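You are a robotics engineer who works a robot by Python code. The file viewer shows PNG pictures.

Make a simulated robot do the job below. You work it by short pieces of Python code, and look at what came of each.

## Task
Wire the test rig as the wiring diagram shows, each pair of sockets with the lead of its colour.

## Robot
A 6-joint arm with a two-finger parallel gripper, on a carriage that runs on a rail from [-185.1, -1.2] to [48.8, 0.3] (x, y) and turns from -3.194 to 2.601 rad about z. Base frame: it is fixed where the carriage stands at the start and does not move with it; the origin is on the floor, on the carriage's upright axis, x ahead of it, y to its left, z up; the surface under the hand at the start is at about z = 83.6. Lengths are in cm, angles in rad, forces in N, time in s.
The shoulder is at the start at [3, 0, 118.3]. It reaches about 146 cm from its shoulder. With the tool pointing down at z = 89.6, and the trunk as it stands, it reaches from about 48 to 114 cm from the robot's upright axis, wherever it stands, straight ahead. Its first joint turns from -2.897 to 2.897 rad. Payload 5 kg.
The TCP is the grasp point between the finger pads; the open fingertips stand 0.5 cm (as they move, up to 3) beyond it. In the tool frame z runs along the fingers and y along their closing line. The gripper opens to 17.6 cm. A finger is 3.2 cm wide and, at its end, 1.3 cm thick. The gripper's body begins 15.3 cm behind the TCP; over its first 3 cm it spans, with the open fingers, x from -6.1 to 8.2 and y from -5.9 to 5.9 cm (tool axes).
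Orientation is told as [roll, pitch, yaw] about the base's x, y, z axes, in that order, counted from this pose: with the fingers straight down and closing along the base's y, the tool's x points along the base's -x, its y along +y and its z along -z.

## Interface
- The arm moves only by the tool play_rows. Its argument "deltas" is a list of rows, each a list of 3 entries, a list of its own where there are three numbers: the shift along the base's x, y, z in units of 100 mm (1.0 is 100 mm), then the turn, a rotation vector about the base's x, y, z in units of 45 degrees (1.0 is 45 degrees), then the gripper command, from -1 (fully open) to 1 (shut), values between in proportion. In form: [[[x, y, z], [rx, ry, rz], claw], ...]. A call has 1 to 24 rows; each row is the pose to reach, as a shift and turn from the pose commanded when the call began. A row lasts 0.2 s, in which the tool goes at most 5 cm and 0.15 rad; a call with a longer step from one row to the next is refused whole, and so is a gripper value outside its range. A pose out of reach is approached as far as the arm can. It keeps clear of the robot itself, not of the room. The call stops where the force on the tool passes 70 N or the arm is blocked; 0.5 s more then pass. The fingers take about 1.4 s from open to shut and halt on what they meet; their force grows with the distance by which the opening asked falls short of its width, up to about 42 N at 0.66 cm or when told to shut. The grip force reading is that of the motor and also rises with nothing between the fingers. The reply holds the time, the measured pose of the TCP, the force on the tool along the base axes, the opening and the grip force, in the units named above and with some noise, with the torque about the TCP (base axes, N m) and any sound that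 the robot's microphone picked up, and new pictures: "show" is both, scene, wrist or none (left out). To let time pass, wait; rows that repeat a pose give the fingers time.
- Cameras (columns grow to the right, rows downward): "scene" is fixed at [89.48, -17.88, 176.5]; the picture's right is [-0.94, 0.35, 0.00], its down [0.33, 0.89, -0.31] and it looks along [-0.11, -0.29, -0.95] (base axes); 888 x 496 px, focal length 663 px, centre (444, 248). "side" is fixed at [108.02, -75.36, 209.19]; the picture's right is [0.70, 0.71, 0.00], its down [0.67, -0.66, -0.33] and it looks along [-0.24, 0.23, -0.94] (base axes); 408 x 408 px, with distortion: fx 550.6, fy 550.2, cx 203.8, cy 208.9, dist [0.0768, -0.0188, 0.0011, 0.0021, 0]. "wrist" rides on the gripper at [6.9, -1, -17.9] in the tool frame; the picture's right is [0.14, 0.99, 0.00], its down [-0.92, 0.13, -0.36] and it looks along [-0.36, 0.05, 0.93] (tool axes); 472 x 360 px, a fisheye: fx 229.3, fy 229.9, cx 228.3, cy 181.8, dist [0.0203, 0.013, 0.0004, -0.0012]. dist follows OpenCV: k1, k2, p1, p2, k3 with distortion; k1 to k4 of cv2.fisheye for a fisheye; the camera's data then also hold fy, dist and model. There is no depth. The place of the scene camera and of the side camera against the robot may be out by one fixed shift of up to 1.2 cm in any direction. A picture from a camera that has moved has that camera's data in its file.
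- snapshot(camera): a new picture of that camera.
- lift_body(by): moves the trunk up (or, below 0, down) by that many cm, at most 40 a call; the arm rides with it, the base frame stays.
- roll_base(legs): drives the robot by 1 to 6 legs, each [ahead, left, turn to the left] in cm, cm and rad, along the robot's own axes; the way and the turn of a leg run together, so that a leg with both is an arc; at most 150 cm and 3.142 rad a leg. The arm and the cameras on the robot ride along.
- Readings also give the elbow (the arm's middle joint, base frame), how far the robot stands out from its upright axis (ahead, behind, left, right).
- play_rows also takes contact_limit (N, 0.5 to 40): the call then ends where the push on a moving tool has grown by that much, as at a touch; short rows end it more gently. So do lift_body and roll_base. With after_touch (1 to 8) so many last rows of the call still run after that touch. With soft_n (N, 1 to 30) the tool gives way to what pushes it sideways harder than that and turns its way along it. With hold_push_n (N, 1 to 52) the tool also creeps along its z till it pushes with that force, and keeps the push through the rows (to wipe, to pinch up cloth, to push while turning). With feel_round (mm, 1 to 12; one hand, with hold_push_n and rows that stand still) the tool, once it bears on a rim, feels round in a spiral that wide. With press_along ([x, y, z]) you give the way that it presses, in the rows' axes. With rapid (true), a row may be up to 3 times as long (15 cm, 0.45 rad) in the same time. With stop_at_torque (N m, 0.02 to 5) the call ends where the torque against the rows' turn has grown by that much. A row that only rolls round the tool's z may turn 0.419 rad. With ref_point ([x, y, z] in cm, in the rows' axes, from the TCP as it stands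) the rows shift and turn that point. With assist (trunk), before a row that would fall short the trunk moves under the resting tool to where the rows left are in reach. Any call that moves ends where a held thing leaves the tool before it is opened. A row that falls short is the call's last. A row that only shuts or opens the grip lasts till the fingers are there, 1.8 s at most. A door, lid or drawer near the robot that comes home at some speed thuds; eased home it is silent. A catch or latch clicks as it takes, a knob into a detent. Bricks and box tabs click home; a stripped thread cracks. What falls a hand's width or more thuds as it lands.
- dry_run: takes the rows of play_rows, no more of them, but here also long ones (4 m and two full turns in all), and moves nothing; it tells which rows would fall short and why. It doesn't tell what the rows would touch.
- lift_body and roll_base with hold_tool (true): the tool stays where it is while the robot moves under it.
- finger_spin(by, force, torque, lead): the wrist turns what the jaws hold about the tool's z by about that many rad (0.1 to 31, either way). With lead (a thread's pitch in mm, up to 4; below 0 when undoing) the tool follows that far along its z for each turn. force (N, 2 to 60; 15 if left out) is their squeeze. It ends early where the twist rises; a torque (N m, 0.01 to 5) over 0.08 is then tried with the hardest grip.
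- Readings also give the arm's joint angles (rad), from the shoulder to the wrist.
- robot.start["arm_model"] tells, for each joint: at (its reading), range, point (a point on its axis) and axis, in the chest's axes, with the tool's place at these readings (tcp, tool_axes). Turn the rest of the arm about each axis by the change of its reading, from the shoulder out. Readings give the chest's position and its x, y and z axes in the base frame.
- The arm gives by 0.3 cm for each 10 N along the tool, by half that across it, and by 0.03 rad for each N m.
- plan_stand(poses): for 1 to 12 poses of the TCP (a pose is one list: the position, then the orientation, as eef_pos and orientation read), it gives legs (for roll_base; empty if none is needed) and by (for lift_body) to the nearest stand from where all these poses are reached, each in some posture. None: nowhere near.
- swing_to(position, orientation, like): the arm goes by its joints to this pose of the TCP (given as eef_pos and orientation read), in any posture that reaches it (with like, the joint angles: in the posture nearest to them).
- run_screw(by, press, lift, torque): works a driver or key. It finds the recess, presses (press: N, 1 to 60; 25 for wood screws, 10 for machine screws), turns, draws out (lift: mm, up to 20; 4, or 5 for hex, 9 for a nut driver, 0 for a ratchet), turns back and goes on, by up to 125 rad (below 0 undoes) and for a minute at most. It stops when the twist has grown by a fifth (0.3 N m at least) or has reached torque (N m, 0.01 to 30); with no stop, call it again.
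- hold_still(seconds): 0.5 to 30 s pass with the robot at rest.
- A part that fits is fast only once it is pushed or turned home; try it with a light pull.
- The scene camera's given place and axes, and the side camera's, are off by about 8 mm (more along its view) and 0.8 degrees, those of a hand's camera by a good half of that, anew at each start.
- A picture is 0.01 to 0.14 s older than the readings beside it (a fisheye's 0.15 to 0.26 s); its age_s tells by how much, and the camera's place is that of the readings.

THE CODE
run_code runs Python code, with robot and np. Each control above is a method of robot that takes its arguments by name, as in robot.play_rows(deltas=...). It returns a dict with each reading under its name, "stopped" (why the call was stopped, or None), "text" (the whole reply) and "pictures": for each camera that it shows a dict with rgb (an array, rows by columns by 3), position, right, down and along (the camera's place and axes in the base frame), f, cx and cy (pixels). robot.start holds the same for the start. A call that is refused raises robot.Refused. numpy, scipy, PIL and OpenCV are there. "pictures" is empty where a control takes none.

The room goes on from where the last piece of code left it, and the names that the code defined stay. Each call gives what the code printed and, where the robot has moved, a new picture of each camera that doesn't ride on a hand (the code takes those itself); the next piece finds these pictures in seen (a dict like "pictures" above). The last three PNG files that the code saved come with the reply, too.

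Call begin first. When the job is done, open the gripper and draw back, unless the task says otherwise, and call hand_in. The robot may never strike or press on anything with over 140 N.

Request:
begin()

```text
The code runs in /workdir/runs/start0.
time_s: 0.0
eef_pos: [59.28, -47.16, 111.55]
orientation: [-0.002, -0.001, 0.001]
wrist_force: [0.7, 1.1, -0.6]
ft_torque: [-0.01, 0.0, -0.03]
gripper_width: 17.58
grasp_force: 0.1
joint angles: [0.698, 0.504, 0.0, 1.798, 0.0, 0.84, -0.698]
elbow: [30.05, -22.77, 172.86]
trunk travel left (down, up): [-15.0, 20.0]
robot x, y, heading: [-0.11, -0.07, -0.003]
stands out: [71.9, 208.2, 35.0, 59.1]
chest position: [0.04, 0.1, 118.35]
chest axes: [[1.0, 0.0, 0.0], [0.0, 1.0, 0.0], [0.0, 0.0, 1.0]]
at 0 s; pictures: scene, side
```

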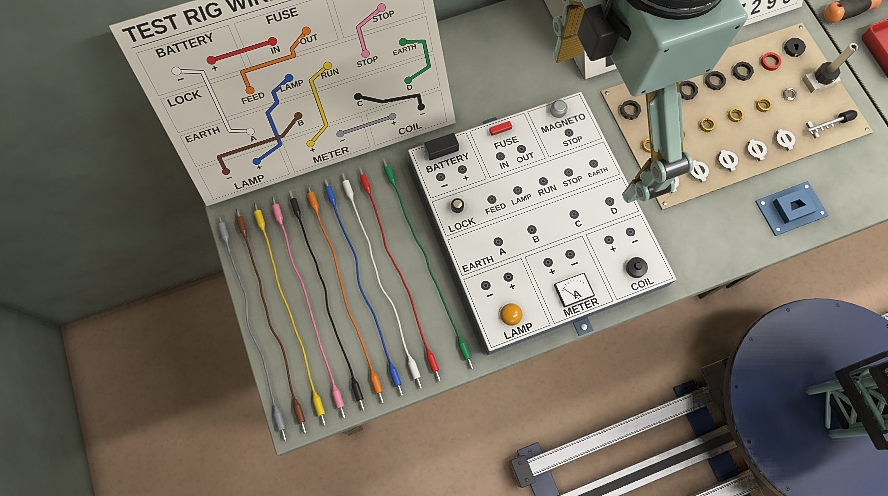

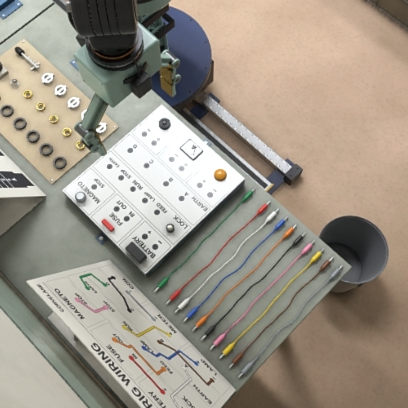

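```python
import cv2, json
from PIL import Image
s=robot.start
for k,v in s.items():
    if k!='pictures': print(k,v)
for k,p in s['pictures'].items():
    print(k,{a:b for a,b in p.items() if a!='rgb'})
r=robot.snapshot(camera='wrist')
print(r.keys())
print(r['text'])
p=r['pictures']['wrist']; print({a:b for a,b in p.items() if a!='rgb'})
Image.fromarray(p['rgb']).resize((944,720),Image.LANCZOS).save('w.png')
im=Image.fromarray(s['pictures']['scene']['rgb'])
im.crop((100,0,480,230)).resize((1520,920),Image.LANCZOS).save('d.png')
im.crop((390,80,700,360)).resize((1240,1120),Image.LANCZOS).save('r.png')
```

```text
stopped None
text time_s: 0.0
eef_pos: [59.28, -47.16, 111.55]
orientation: [-0.002, -0.001, 0.001]
wrist_force: [0.7, 1.1, -0.6]
ft_torque: [-0.01, 0.0, -0.03]
gripper_width: 17.58
grasp_force: 0.1
joint angles: [0.698, 0.504, 0.0, 1.798, 0.0, 0.84, -0.698]
elbow: [30.05, -22.77, 172.86]
trunk travel left (down, up): [-15.0, 20.0]
robot x, y, heading: [-0.11, -0.07, -0.003]
stands out: [71.9, 208.2, 35.0, 59.1]
chest position: [0.04, 0.1, 118.35]
chest axes: [[1.0, 0.0, 0.0], [0.0, 1.0, 0.0], [0.0, 0.0, 1.0]]
time_s 0.0
eef_pos [59.28, -47.16, 111.55]
orientation [-0.002, -0.001, 0.001]
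wrist_force [0.7, 1.1, -0.6]
ft_torque [-0.01, 0.0, -0.03]
gripper_width 17.58
grasp_force 0.1
joint angles [0.698, 0.504, 0.0, 1.798, 0.0, 0.84, -0.698]
elbow [30.05, -22.77, 172.86]
trunk travel left (down, up) [-15.0, 20.0]
robot x, y, heading [-0.11, -0.07, -0.003]
stands out [71.9, 208.2, 35.0, 59.1]
chest position [0.04, 0.1, 118.35]
chest axes [[1.0, 0.0, 0.0], [0.0, 1.0, 0.0], [0.0, 0.0, 1.0]]
arm_model {'at': [0.69761, 0.50457, 0.0, 1.79839, 0.0, 0.83863, -0.69761], 'range': [[-2.86234, 2.86234], [-1.46608, 2.05949], [0.0, 0.0], [0.03491, 2.56563], [-2.86234, 2.86234], [-2.00713, 2.00713], [-3.00197, 3.00197]], 'point': [[3.0, 0.0, -17.8], [3.0, 0.0, 0.0], [10.22, -6.05, 17.06], [30.09, -22.7, 54.69], [40.97, -31.82, 47.98], [59.21, -47.11, 26.6], [59.21, -47.11, 19.6]], 'axis': [[0.0, 0.0, -1.0], [0.6423, 0.7664, 0.0], [0.0, 0.0, 0.0], [0.6423, 0.7664, 0.0], [0.5701, -0.4778, -0.6684], [0.6423, 0.7665, -0.0001], [0.0, -0.0001, -1.0]], 'slides': [False, False, False, False, False, False, False], 'tcp': [59.21, -47.11, -6.7], 'tool_axes': [[-1.0, -0.0001, 0.0], [-0.0001, 1.0, -0.0001], [0.0, -0.0001, -1.0]]}
scene {'position': array([ 89.48, -17.88, 176.5 ]), 'right': array([-0.9373,  0.3485,  0.    ]), 'down': array([ 0.3311,  0.8904, -0.3125]), 'along': array([-0.1089, -0.2929, -0.9499]), 'f': 663.4, 'cx': 444.0, 'cy': 248.0, 'age_s': 0.019}
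wrist {'position': array([ 52.39, -48.12, 129.44]), 'right': array([-0.1387,  0.9903,  0.002 ]), 'down': array([0.923 , 0.1285, 0.3629]), 'along': array([ 0.3591,  0.0522, -0.9318]), 'f': 229.3, 'cx': 228.3, 'cy': 181.8, 'fy': 229.9, 'dist': array([ 0.0203,  0.013 ,  0.0004, -0.0012]), 'model': 'fisheye', 'age_s': 0.237}
side {'position': array([108.02, -75.36, 209.19]), 'right': array([0.7007, 0.7135, 0.    ]), 'down': array([ 0.6729, -0.6609, -0.3323]), 'along': array([-0.237 ,  0.2328, -0.9432]), 'f': 550.6, 'cx': 203.8, 'cy': 208.9, 'fy': 550.2, 'dist': array([ 0.0768, -0.0188,  0.0011,  0.0021,  0.    ]), 'model': 'radial', 'age_s': 0.043}
dict_keys(['stopped', 'text', 'taken', 'pictures'])
taken
{'position': array([ 52.39, -48.12, 129.44]), 'right': array([-0.1387,  0.9903,  0.002 ]), 'down': array([0.923 , 0.1285, 0.3629]), 'along': array([ 0.3591,  0.0522, -0.9318]), 'f': 229.3, 'cx': 228.3, 'cy': 181.8, 'fy': 229.9, 'dist': array([ 0.0203,  0.013 ,  0.0004, -0.0012]), 'model': 'fisheye', 'age_s': 0.237}
at 0 s; pictures: w.png, d.png, r.png
```

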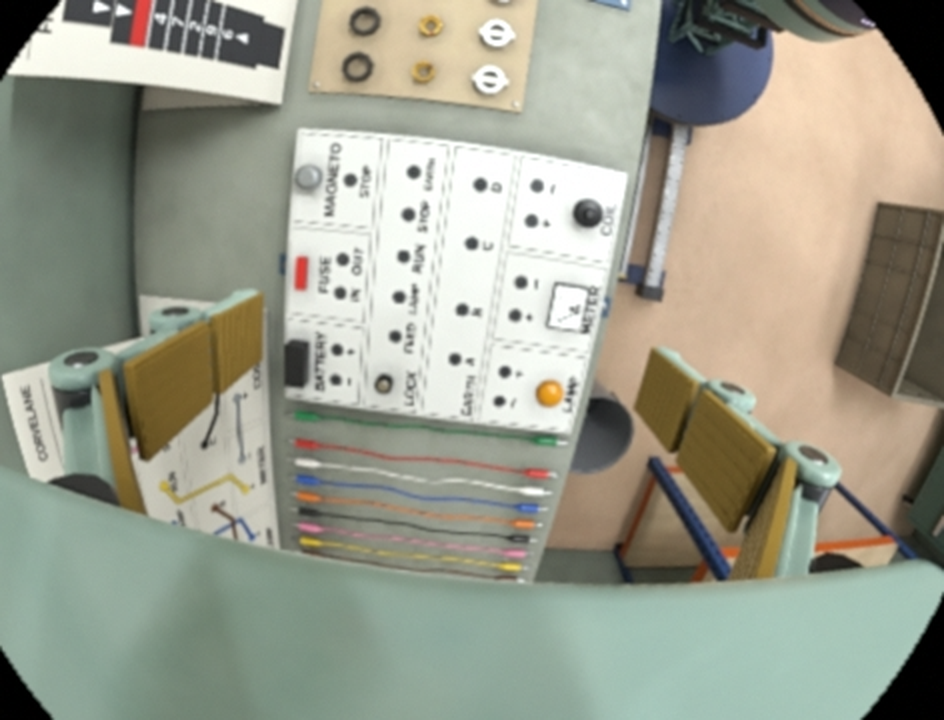

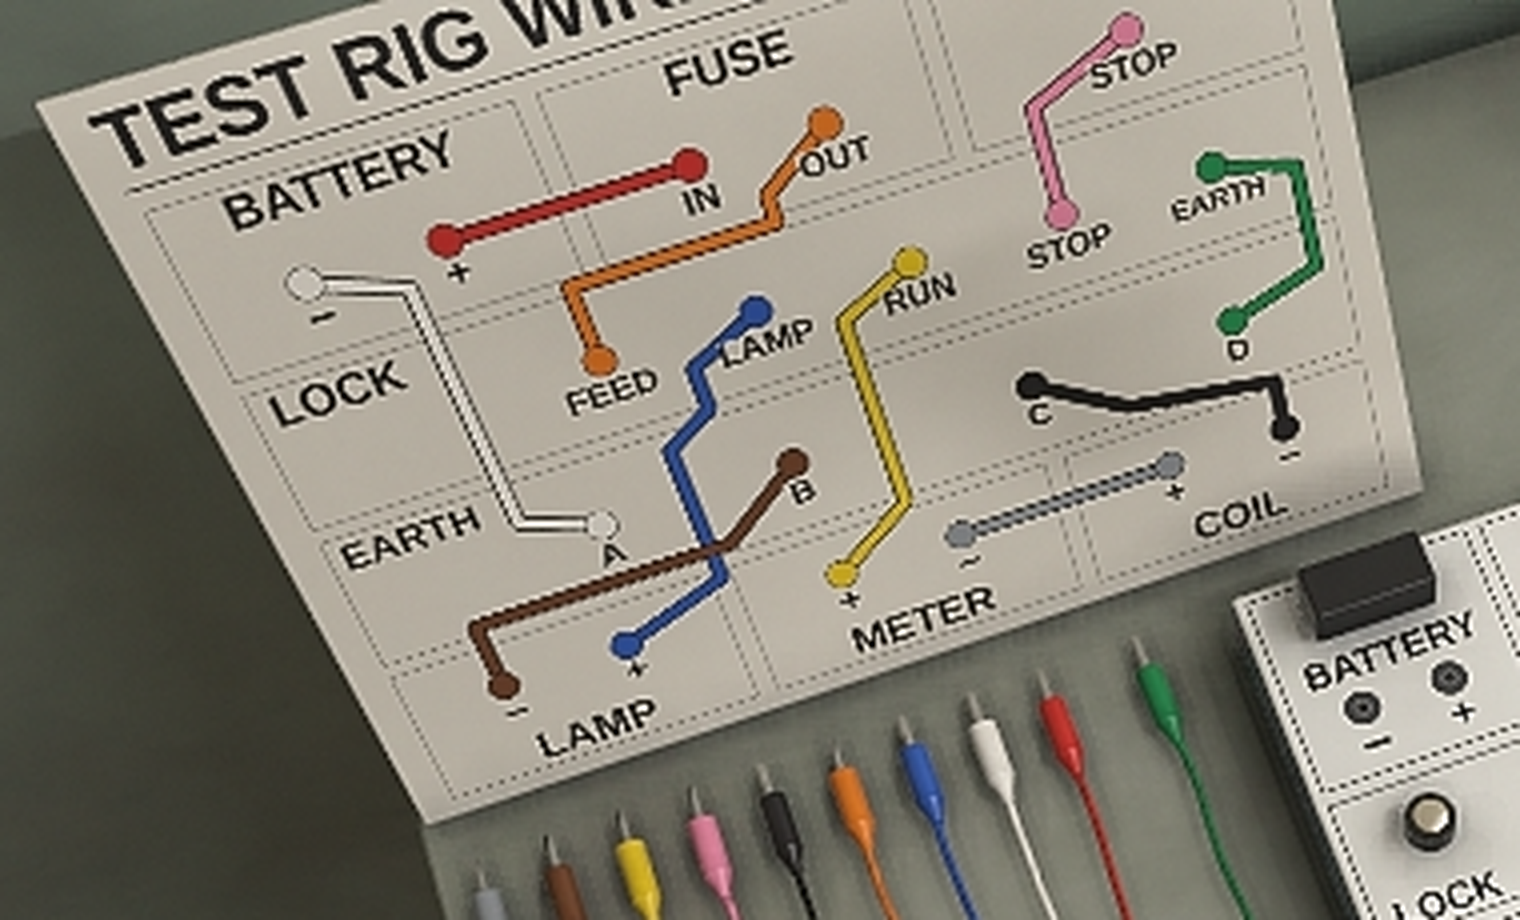

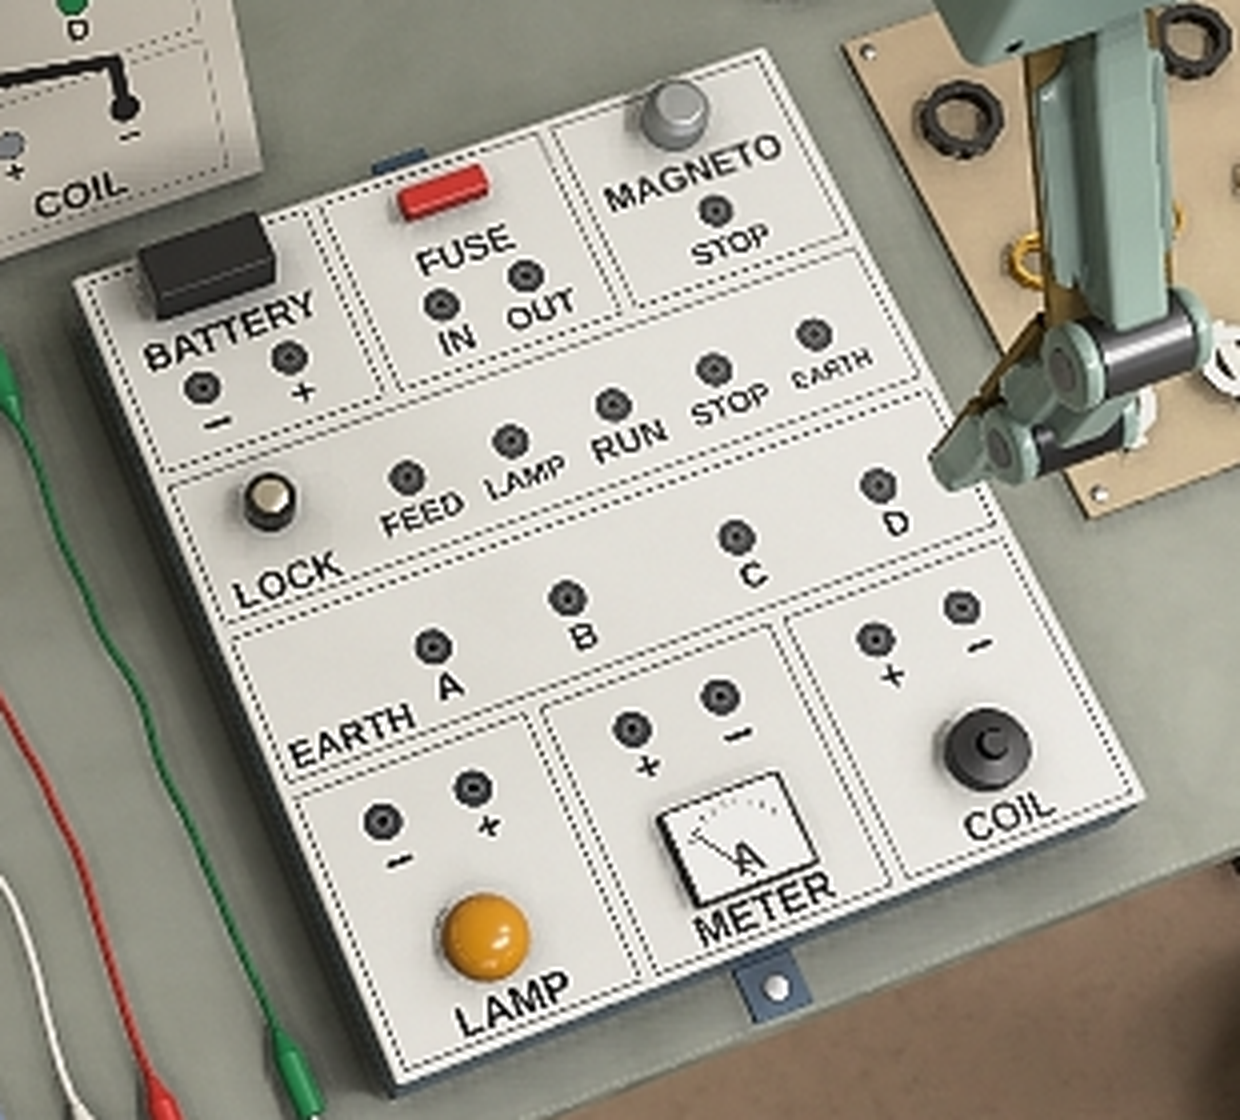

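```python
import pickle
from scipy.spatial.transform import Rotation as Rot
from scipy.optimize import least_squares
np.set_printoptions(precision=3,suppress=True,linewidth=150)
R0=np.diag([-1.,1,-1])
def o2R(o): return Rot.from_euler('xyz',o).as_matrix()@R0
def R2o(R): return Rot.from_matrix(R@R0.T).as_euler('xyz')
def rv(v): return Rot.from_rotvec(v).as_matrix()
def unit(v): v=np.array(v,float); return v/np.linalg.norm(v)
def camR(c): return np.array([c['right'],c['down'],c['along']]).T
def ray(c,u,v):
    fx=c['f'];fy=c.get('fy',fx);K=np.array([[fx,0,c['cx']],[0,fy,c['cy']],[0,0,1.]])
    m=c.get('model')
    if m=='fisheye':
        x=(u-c['cx'])/fx;y=(v-c['cy'])/fy;td=np.hypot(x,y);k=c['dist'];t=td
        for i in range(10):
            t=td/(1+k[0]*t**2+k[1]*t**4+k[2]*t**6+k[3]*t**8)
        d=np.array([x/max(td,1e-9)*np.sin(t),y/max(td,1e-9)*np.sin(t),np.cos(t)])
    elif m=='radial':
        x,y=cv2.undistortPoints(np.array([[[u,v]]],float),K,np.array(c['dist']))[0,0];d=np.array([x,y,1])
    else: d=np.array([(u-c['cx'])/fx,(v-c['cy'])/fy,1])
    return unit(camR(c)@d)
def proj(c,P):
    P=np.asarray(P,float);q=(P-c['position'])@camR(c)
    fx=c['f'];fy=c.get('fy',fx);m=c.get('model')
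    if m=='fisheye':
        r=np.hypot(q[...,0],q[...,1]);t=np.arctan2(r,q[...,2]);k=c['dist']
        td=t*(1+k[0]*t**2+k[1]*t**4+k[2]*t**6+k[3]*t**8);s=td/np.maximum(r,1e-9)
        x=q[...,0]*s;y=q[...,1]*s
    else:
        x=q[...,0]/q[...,2];y=q[...,1]/q[...,2]
        if m=='radial':
            k=c['dist'];r2=x*x+y*y;g=1+k[0]*r2+k[1]*r2**2+k[4]*r2**3
            x,y=x*g+2*k[2]*x*y+k[3]*(r2+2*x*x),y*g+k[2]*(r2+2*y*y)+2*k[3]*x*y
    return np.stack([fx*x+c['cx'],fy*y+c['cy']],-1)
def onz(c,u,v,z):
    d=ray(c,u,v);return c['position']+d*(z-c['position'][2])/d[2]
def tri(obs):
    A=np.zeros((3,3));b=np.zeros(3)
    for c,(u,v) in obs:
        d=ray(c,u,v);M=np.eye(3)-np.outer(d,d);A+=M;b+=M@c['position']
    return np.linalg.solve(A,b)
sc=s['pictures']['scene'];w0=p;sd=s['pictures']['side']
SPX={'BAT-':(202,387),'BAT+':(289,358),'FIN':(441,305),'FOUT':(525,276),'MSTOP':(715,211),'FEED':(407,478),'LLAMP':(510,441),'RUN':(613,405),'LSTOP':(714,369),'LEARTH':(813,335),'A':(433,646),'B':(567,598),'C':(736,537),'D':(878,486),'LAMP-':(383,821),'LAMP+':(473,788),'MET+':(632,730),'MET-':(720,697),'COIL+':(875,639),'COIL-':(961,607)}
SPX={k:(390+(v[0]+.5)/4-.5,80+(v[1]+.5)/4-.5) for k,v in SPX.items()}
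WPX={'BAT-':(335,380),'BAT+':(337,350),'FIN':(340,293),'FOUT':(343,260),'MSTOP':(350,180),'FEED':(395,337),'LLAMP':(399,297),'RUN':(403,257),'LSTOP':(408,215),'LEARTH':(414,172),'A':(455,359),'B':(462,310),'C':(471,243),'D':(480,185),'LAMP-':(499,401),'LAMP+':(505,372),'MET+':(515,316),'MET-':(521,283),'COIL+':(531,221),'COIL-':(537,186)}
for k in SPX:
    print(k,tri([(sc,SPX[k]),(w0,(WPX[k][0]/2-.25,WPX[k][1]/2-.25))]))
for u,v in [(389,172),(463,352),(223,230),(280,420),(278,454),(205,207),(455,122)]:
    print(u,v,onz(sc,u,v,84))
Image.fromarray(sc['rgb']).crop((190,140,500,460)).resize((1240,1280),Image.LANCZOS).save('l.png')
Image.fromarray(sd['rgb']).resize((1224,1224),Image.LANCZOS).save('s.png')
```

```text
BAT- [ 75.005 -59.094  80.727]
BAT+ [ 71.304 -59.096  80.543]
FIN [ 64.683 -59.276  80.126]
FOUT [ 60.981 -59.301  79.974]
MSTOP [ 52.231 -59.667  78.97 ]
FEED [ 68.84  -52.575  80.624]
LLAMP [ 64.348 -52.697  80.207]
RUN [ 59.902 -52.759  80.049]
LSTOP [ 55.378 -52.85   79.711]
LEARTH [ 50.765 -52.943  79.135]
A [ 70.484 -45.636  80.844]
B [ 64.841 -45.694  80.517]
C [ 57.514 -45.825  79.977]
D [ 51.28  -45.841  79.774]
LAMP- [ 74.85  -39.822  81.145]
LAMP+ [ 71.199 -39.808  81.076]
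MET+ [ 64.636 -39.85   80.769]
MET- [ 60.938 -39.871  80.682]
COIL+ [ 54.235 -39.959  80.306]
COIL- [ 50.487 -39.971  80.228]
389 172 [ 82.485 -60.765  84.   ]
463 352 [ 81.716 -31.153  84.   ]
223 230 [108.577 -60.44   84.   ]
280 420 [108.202 -31.177  84.   ]
278 454 [109.664 -27.035  84.   ]
205 207 [110.186 -64.944  84.   ]
455 122 [ 70.023 -65.269  84.   ]
at 0 s; pictures: l.png, s.png
```

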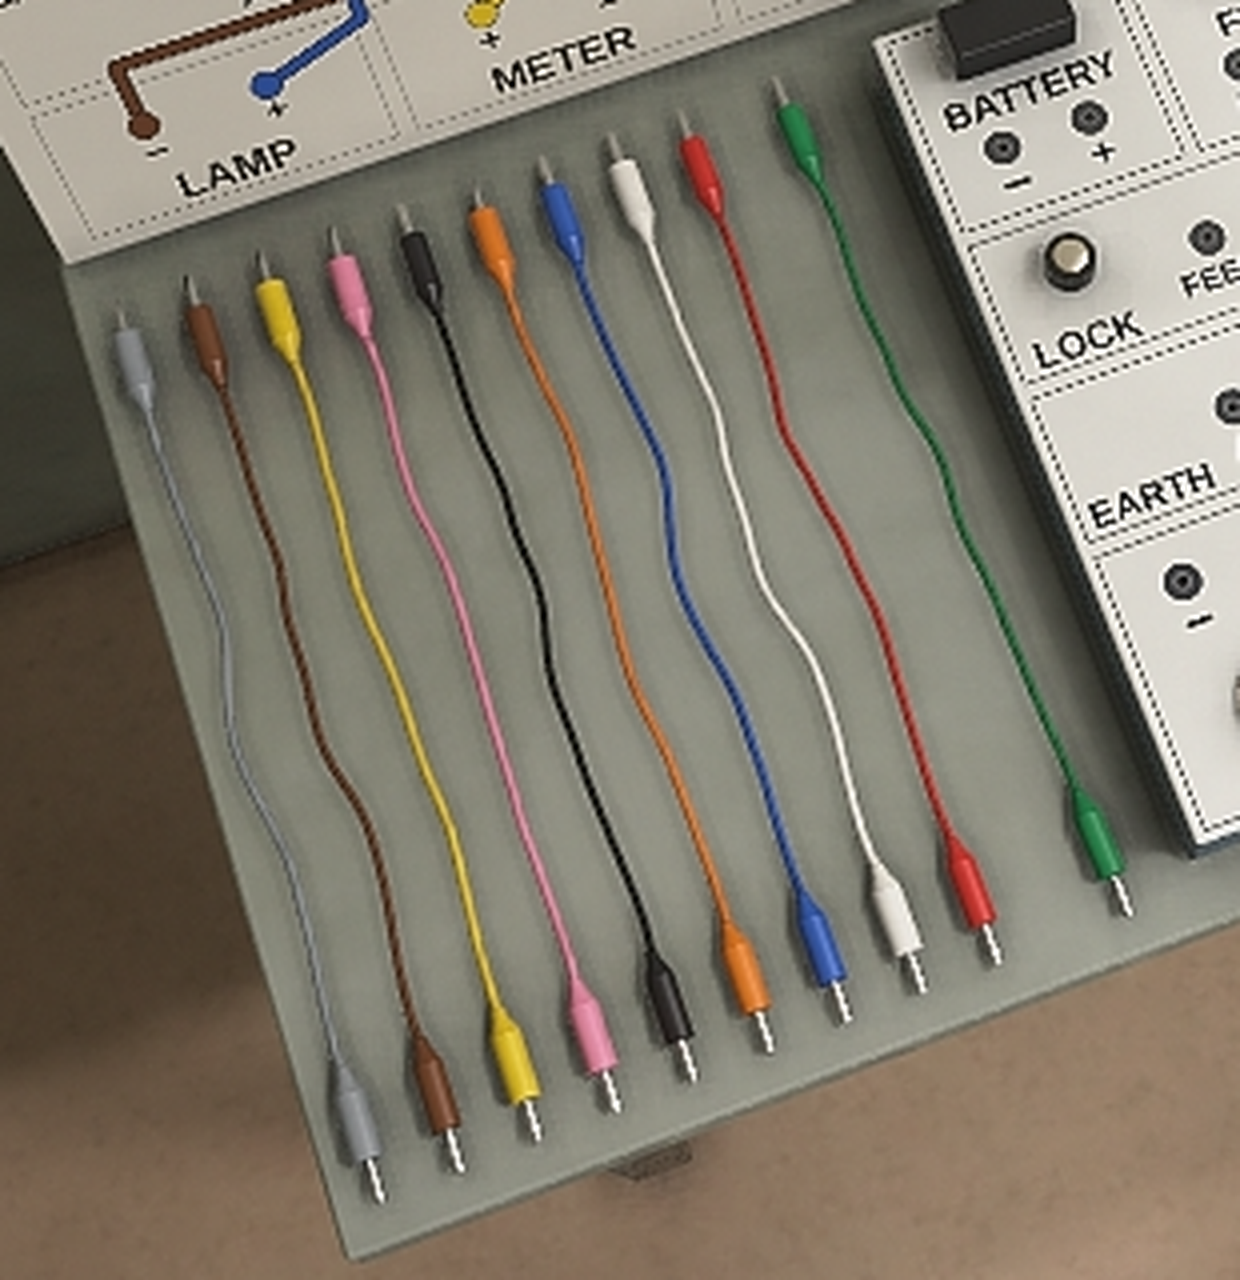

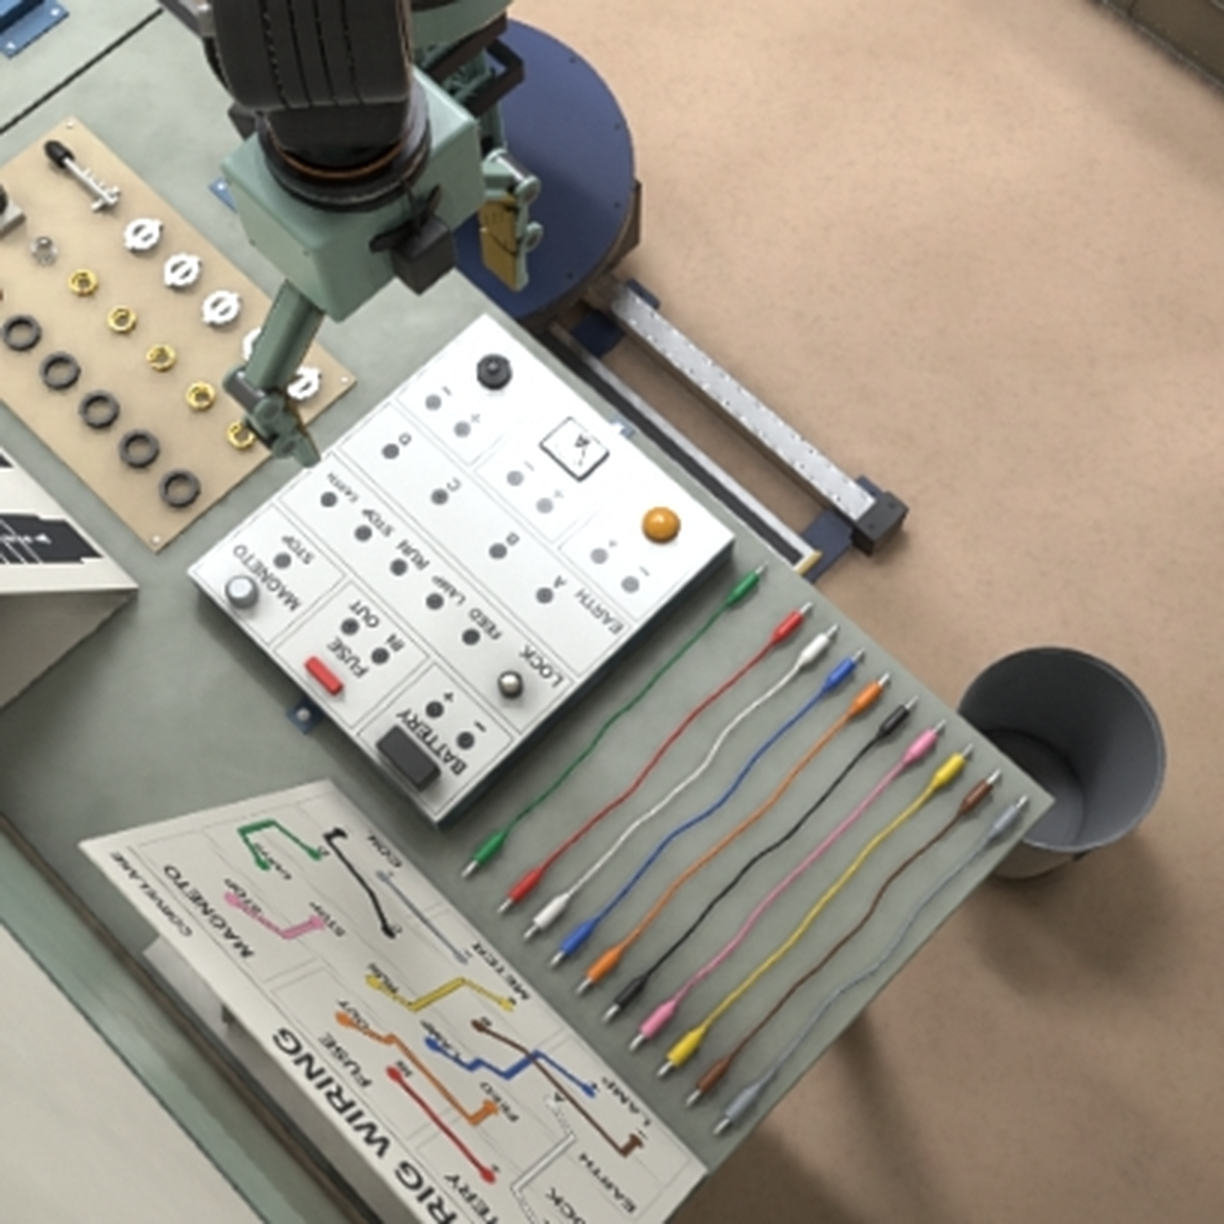

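```python
class St: pass
S=St(); S.p=np.array(s['eef_pos'],float); S.R=o2R([0,0,0]); S.w=17.6; S.last=s; S.pics=[]
def gcmd(w): return float(np.clip(1-2*w/17.6,-1,1))
def meas(r=None):
    r=r or S.last
    return np.array(r['eef_pos'],float),o2R(r['orientation'])
def brief(r):
    print('t',r['time_s'],'p',r['eef_pos'],'o',r['orientation'],'F',r['wrist_force'],'T',r['ft_torque'],'w',r['gripper_width'],'gf',r['grasp_force'],'stop',r['stopped'], *[f'{k}: {r[k]}' for k in r if 'sound' in k or 'heard' in k or 'mean' in k])
def play(poses,ws=None,**kw):
    # poses: list of (p,R) absolute
    rows=[]
    for i,(p,R) in enumerate(poses):
        w=S.w if ws is None else (ws[i] if hasattr(ws,'__len__') else ws)
        rows.append([((np.array(p)-S.p)/10).tolist(),(Rot.from_matrix(R@S.R.T).as_rotvec()/(np.pi/4)).tolist(),gcmd(w)])
    kw.setdefault('show','none')
    r=robot.play_rows(deltas=rows,**kw)
    S.last=r;S.w=w
    if r['stopped']: S.p,S.R=meas(r)
    else: S.p,S.R=np.array(poses[-1][0],float),poses[-1][1]
    return r
def interp(p0,Ra,p1,Rb,step=3.5,rstep=0.12,nmin=1):
    v=Rot.from_matrix(Rb@Ra.T).as_rotvec()
    n=max(nmin,int(np.ceil(np.linalg.norm(p1-p0)/step)),int(np.ceil(np.linalg.norm(v)/rstep)))
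    return [(p0+(p1-p0)*i/n,rv(v*i/n)@Ra) for i in range(1,n+1)]
def runpath(poses,w=None,**kw):
    for i in range(0,len(poses),24):
        r=play(poses[i:i+24],w,**kw)
        if r['stopped']: print('STOPPED',r['stopped']); return r
    return r
def move(p=None,R=None,w=None,step=3.5,rstep=0.12,**kw):
    p=S.p if p is None else np.array(p,float);R=S.R if R is None else R
    return runpath(interp(S.p,S.R,p,R,step,rstep),w,**kw)
def grip(w):
    return play([(S.p,S.R)],w)
def hold(t=0.5):
    r=robot.hold_still(seconds=t);S.last=r;return r
def snap(cam='wrist'):
    return robot.snapshot(camera=cam)['pictures'][cam]
def wsnap(keep=True):
    r=hold(0.5);c=snap();c['tp'],c['tR']=meas(r);c['cmd']=(S.p.copy(),S.R.copy());c['q']=r['joint angles']
    if keep:S.pics.append(c)
    return c
def save(c,name,box=None,k=2):
    im=Image.fromarray(c['rgb'] if isinstance(c,dict) else c)
    if box is not None: im=im.crop(tuple(int(b) for b in box))
    im.resize((int(im.width*k),int(im.height*k)),Image.BICUBIC).save(name)
def mosaic(ims,name,nc=2,k=1):
    ims=[i['rgb'] if isinstance(i,dict) else i for i in ims]
    h=max(i.shape[0] for i in ims);w=max(i.shape[1] for i in ims);nr=-(-len(ims)//nc)
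    M=np.zeros((nr*h,nc*w,3),np.uint8)
    for j,i in enumerate(ims): M[j//nc*h:j//nc*h+i.shape[0],j%nc*w:j%nc*w+i.shape[1]]=i
    save(M,name,k=k)
cs=[wsnap()]
for P,o in [((68,-47,102),(0,0,0)),((60,-42,100),(0,0.2,0)),((64,-50,100),(0,0.2,0.0)),((64,-46,100),(0,0.2,-0.8)),((64,-46,100),(0,0.2,-1.57))]:
    r=move(P,o2R(o));brief(r);cs.append(wsnap())
print(r['text']);print(S.last['text'])
mosaic(cs,'m.png',3,1.2)
```

```text
t 1.8 p [67.95, -46.82, 102.31] o [0.002, 0.011, 0.0] F [0.3, -0.2, 0.3] T [-0.01, 0.0, 0.02] w 17.58 gf 0.1 stop None
t 3.3 p [59.96, -42.04, 100.28] o [-0.001, 0.192, 0.001] F [-0.3, -1.1, -0.2] T [0.09, 0.04, -0.03] w 17.58 gf 0.1 stop None
t 4.8 p [63.81, -50.05, 100.16] o [0.013, 0.204, -0.001] F [0.3, -0.2, -0.9] T [-0.01, 0.04, -0.02] w 17.58 gf 0.0 stop None
t 7.1 p [63.95, -45.97, 100.13] o [0.0, 0.2, -0.801] F [0.7, 0.3, -0.2] T [0.05, 0.03, 0.0] w 17.58 gf 0.0 stop None
t 9.3 p [64.01, -45.87, 100.06] o [-0.004, 0.199, -1.573] F [0.9, 1.0, 0.1] T [-0.02, 0.07, 0.01] w 17.58 gf 0.1 stop None
time_s: 9.3
eef_pos: [64.01, -45.87, 100.06]
orientation: [-0.004, 0.199, -1.573]
wrist_force: [0.9, 1.0, 0.1]
ft_torque: [-0.02, 0.07, 0.01]
gripper_width: 17.58
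grasp_force: 0.1
joint angles: [0.71, 0.71, 0.0, 1.698, 0.192, 0.876, 0.728]
elbow: [37.54, -29.79, 164.73]
joints allow a turn about the tool's z of: [2.269, -3.665]
trunk travel left (down, up): [-15.0, 20.0]
robot x, y, heading: [-0.11, -0.07, -0.003]
stands out: [76.0, 208.2, 35.0, 59.8]
chest position: [0.05, 0.1, 118.35]
chest axes: [[1.0, 0.0001, -0.0001], [-0.0001, 1.0, 0.0], [0.0001, 0.0, 1.0]]
time_s: 9.8
eef_pos: [63.98, -45.86, 100.06]
orientation: [-0.005, 0.198, -1.567]
wrist_force: [-0.3, -0.3, -1.0]
mean force: [0.1, -0.06, -0.05]
ft_torque: [0.01, -0.01, 0.01]
gripper_width: 17.58
grasp_force: 0.0
joint angles: [0.71, 0.71, 0.0, 1.698, 0.192, 0.878, 0.723]
elbow: [37.61, -30.05, 164.67]
trunk travel left (down, up): [-15.0, 20.0]
robot x, y, heading: [-0.11, -0.07, -0.003]
stands out: [75.9, 208.2, 35.0, 59.8]
chest position: [0.04, 0.1, 118.35]
chest axes: [[1.0, 0.0, 0.0], [0.0, 1.0, 0.0], [0.0, 0.0, 1.0]]
at 10 s; pictures: scene, side, m.png
```

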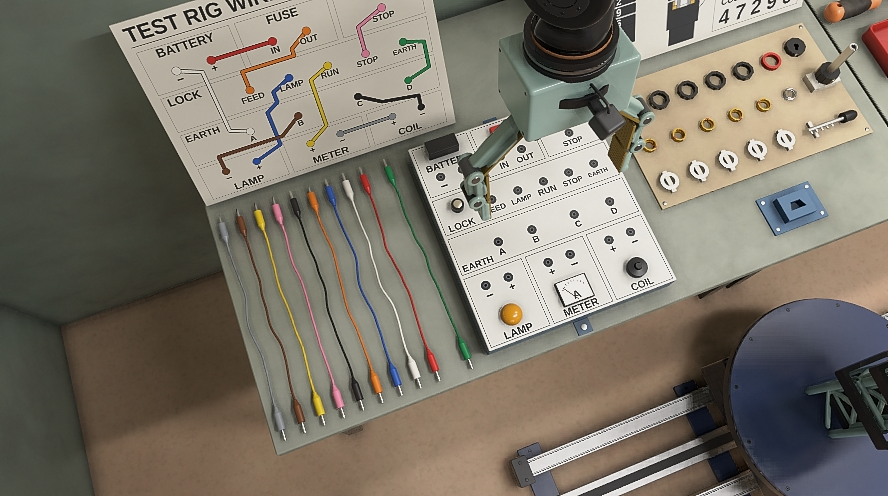

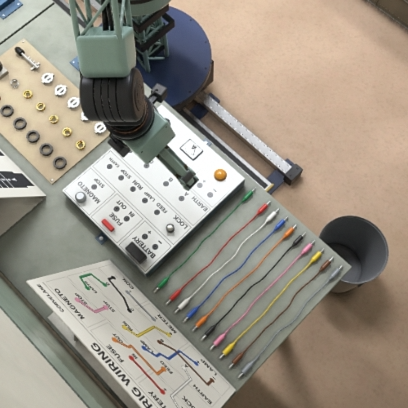

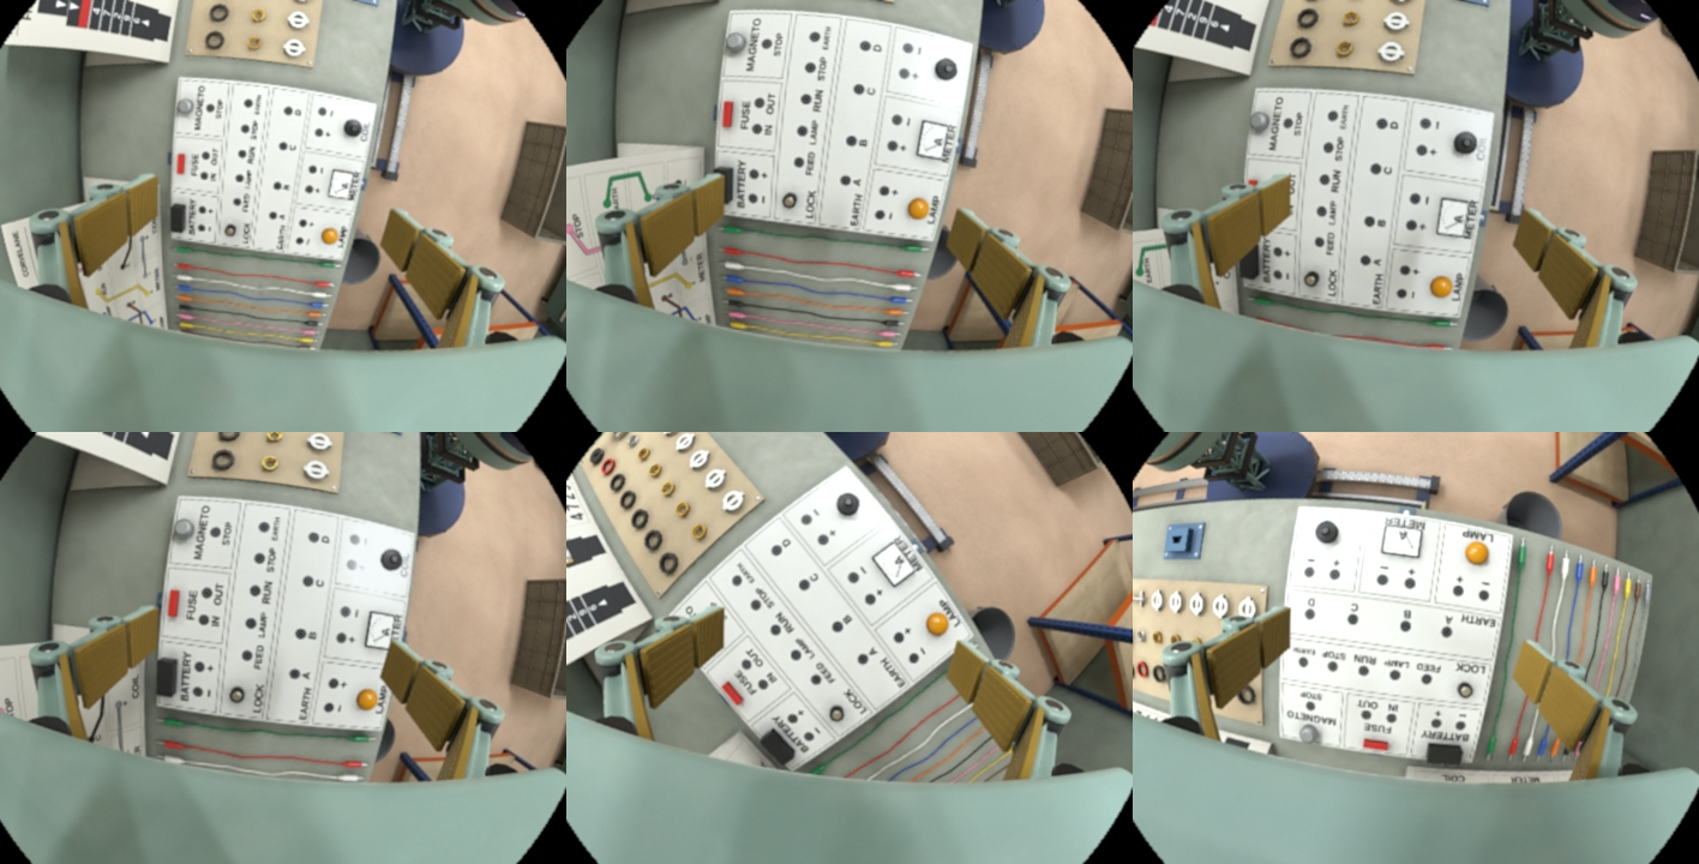

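```python
AM=s['arm_model'];JI=[0,1,3,4,5,6]
AQ=np.array(AM['at'])[JI];AP=np.array(AM['point'])[JI];AA=np.array([unit(AM['axis'][i]) for i in JI]);ARNG=np.array(AM['range'])[JI]
ATCP=np.array(AM['tcp']);ATR=np.array(AM['tool_axes']).T
def chest(r=None):
    r=r or S.last
    return np.array(r['chest position']),np.array(r['chest axes']).T
def fk(q,ch=None,full=False):
    cp,cR=ch or chest()
    R=cR.copy();t=cp.copy();ps=[];ax=[]
    for i in range(6):
        ps.append(R@AP[i]+t);ax.append(R@AA[i])
        Ri=rv(AA[i]*(q[i]-AQ[i]));t=t+R@(AP[i]-Ri@AP[i]);R=R@Ri
    if full:return R@ATCP+t,R@ATR,np.array(ps),np.array(ax)
    return R@ATCP+t,R@ATR
def ik(p,R,q0,ch=None):
    q=np.array(q0,float)
    for it in range(60):
        pp,RR,ps,ax=fk(q,ch,True)
        e=np.r_[(p-pp)/30,Rot.from_matrix(R@RR.T).as_rotvec()]
        if np.linalg.norm(e)<1e-4:return q,True
        J=np.r_[np.cross(ax,pp-ps).T/30,ax.T]
        dq=J.T@np.linalg.solve(J@J.T+1e-4*np.eye(6),e)
        q+=dq*min(1,0.3/np.abs(dq).max())
    return q,False
def qnow(): return np.array(S.last['joint angles'])[JI]
def simq(poses,q0=None,ch=None):
    q=qnow() if q0 is None else q0;Q=[q];ok=True
    for p,R in poses:
        q,o=ik(p,R,q,ch);ok&=o;Q.append(q)
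    Q=np.array(Q);marg=np.minimum(Q-ARNG[:,0],ARNG[:,1]-Q).min(0)
    return dict(ok=ok,marg=marg,dq=np.abs(np.diff(Q,axis=0)).max(),q5=np.abs(Q[:,4]).min(),q=Q[-1])
print(fk(qnow())[0],meas()[0])
views=[((64,-44,99),(0,0.55,-1.57)),((64,-48,99),(0,-0.35,-1.57)),((68,-46,98),(0,0.0,-2.2)),((60,-48,98),(0,0.1,-1.57)),((66,-48,98),(0,0.1,-0.8)),((66,-46,98),(0,-0.3,0)),((64,-46,98),(0,0.1,0.8)),((64,-46,98),(0,0.1,1.57))]
for P,o in views:
    ps=interp(S.p,S.R,np.array(P,float),o2R(o));d=simq(ps);print(d)
    if not d['ok'] or d['marg'].min()<0.05 or d['dq']>0.6: print('skip');continue
    r=move(P,o2R(o));cs.append(wsnap());brief(S.last)
mosaic(cs[6:],'m.png',3,1.2)
```

```text
[ 63.986 -45.833 100.122] [ 63.98 -45.86 100.06]
{'ok': True, 'marg': array([2.073, 1.225, 0.868, 2.456, 0.813, 2.279]), 'dq': np.float64(0.1073387678266512), 'q5': np.float64(0.878), 'q': array([0.79 , 0.835, 1.554, 0.407, 1.194, 0.544])}
t 11.5 p [63.95, -44.02, 98.88] o [0.001, 0.549, -1.574] F [0.8, -0.1, 0.1] T [-0.01, -0.01, 0.02] w 17.58 gf 0.1 stop None mean force: [0.04, -0.31, -0.2]
{'ok': True, 'marg': array([2.073, 1.228, 0.622, 2.161, 0.82 , 1.357]), 'dq': np.float64(0.2942682840897921), 'q5': np.float64(0.47244041145839727), 'q': array([ 0.542,  0.64 ,  1.943, -0.701,  0.472,  1.645])}
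t 14.1 p [63.85, -47.86, 99.09] o [0.003, -0.349, -1.57] F [-0.6, 0.4, 0.3] T [0.01, 0.01, 0.03] w 17.58 gf 0.0 stop None mean force: [0.41, 0.06, -0.22]
{'ok': True, 'marg': array([2.245, 1.345, 0.616, 2.159, 1.31 , 1.353]), 'dq': np.float64(0.15783022073099595), 'q5': np.float64(0.469), 'q': array([0.617, 0.715, 1.729, 0.   , 0.698, 1.583])}
t 16.3 p [68.02, -46.09, 98.14] o [0.003, 0.001, -2.2] F [0.1, -0.3, -0.3] T [-0.01, -0.01, 0.01] w 17.58 gf 0.1 stop None mean force: [0.17, 0.18, 0.55]
{'ok': True, 'marg': array([2.128, 1.347, 0.762, 2.75 , 1.285, 1.421]), 'dq': np.float64(0.14277296857472566), 'q5': np.float64(0.6935174368978305), 'q': array([0.734, 0.686, 1.804, 0.112, 0.722, 0.749])}
t 18.4 p [59.93, -47.83, 97.84] o [0.004, 0.1, -1.567] F [-0.2, -0.5, 0.4] T [0.01, 0.0, -0.01] w 17.58 gf 0.1 stop None mean force: [0.05, -0.23, -0.07]
{'ok': True, 'marg': array([2.127, 1.311, 0.754, 2.745, 1.169, 2.258]), 'dq': np.float64(0.08941587900301162), 'q5': np.float64(0.714), 'q': array([0.658, 0.749, 1.654, 0.019, 0.838, 0.128])}
t 20.7 p [65.92, -48.0, 97.99] o [0.004, 0.101, -0.804] F [0.1, -0.5, -0.3] T [0.05, 0.02, 0.01] w 17.58 gf 0.0 stop None mean force: [0.23, 0.03, -0.06]
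{'ok': True, 'marg': array([2.148, 1.312, 0.602, 2.288, 1.167, 1.766]), 'dq': np.float64(0.2651017282122633), 'q5': np.float64(0.36457540721950316), 'q': array([ 0.715,  0.638,  1.964,  0.574,  0.365, -1.236])}
t 23.2 p [65.83, -45.94, 98.0] o [0.004, -0.296, -0.002] F [0.3, 0.5, -0.4] T [0.02, 0.04, 0.01] w 17.58 gf 0.1 stop None mean force: [-0.03, 0.16, 0.17]
{'ok': True, 'marg': array([2.146, 1.372, 0.604, 2.297, 1.33 , 1.721]), 'dq': np.float64(0.129082214378412), 'q5': np.float64(0.372), 'q': array([ 0.605,  0.687,  1.8  , -0.158,  0.677, -1.28 ])}
t 25.9 p [63.96, -45.87, 98.27] o [-0.001, 0.102, 0.798] F [-0.2, -0.1, 0.1] T [-0.01, 0.02, 0.01] w 17.58 gf 0.1 stop None mean force: [-0.32, 0.15, 0.27]
{'ok': True, 'marg': array([2.25 , 1.375, 0.706, 2.694, 1.325, 0.947]), 'dq': np.float64(0.11790030827974651), 'q5': np.float64(0.5673522632069578), 'q': array([ 0.612,  0.662,  1.86 , -0.153,  0.567, -2.055])}
t 28.2 p [63.9, -45.89, 98.12] o [0.002, 0.105, 1.571] F [-0.1, 0.1, 0.7] T [0.0, 0.01, -0.02] w 17.58 gf 0.0 stop None mean force: [0.2, -0.27, 0.0]
at 28 s; pictures: scene, side, m.png
```

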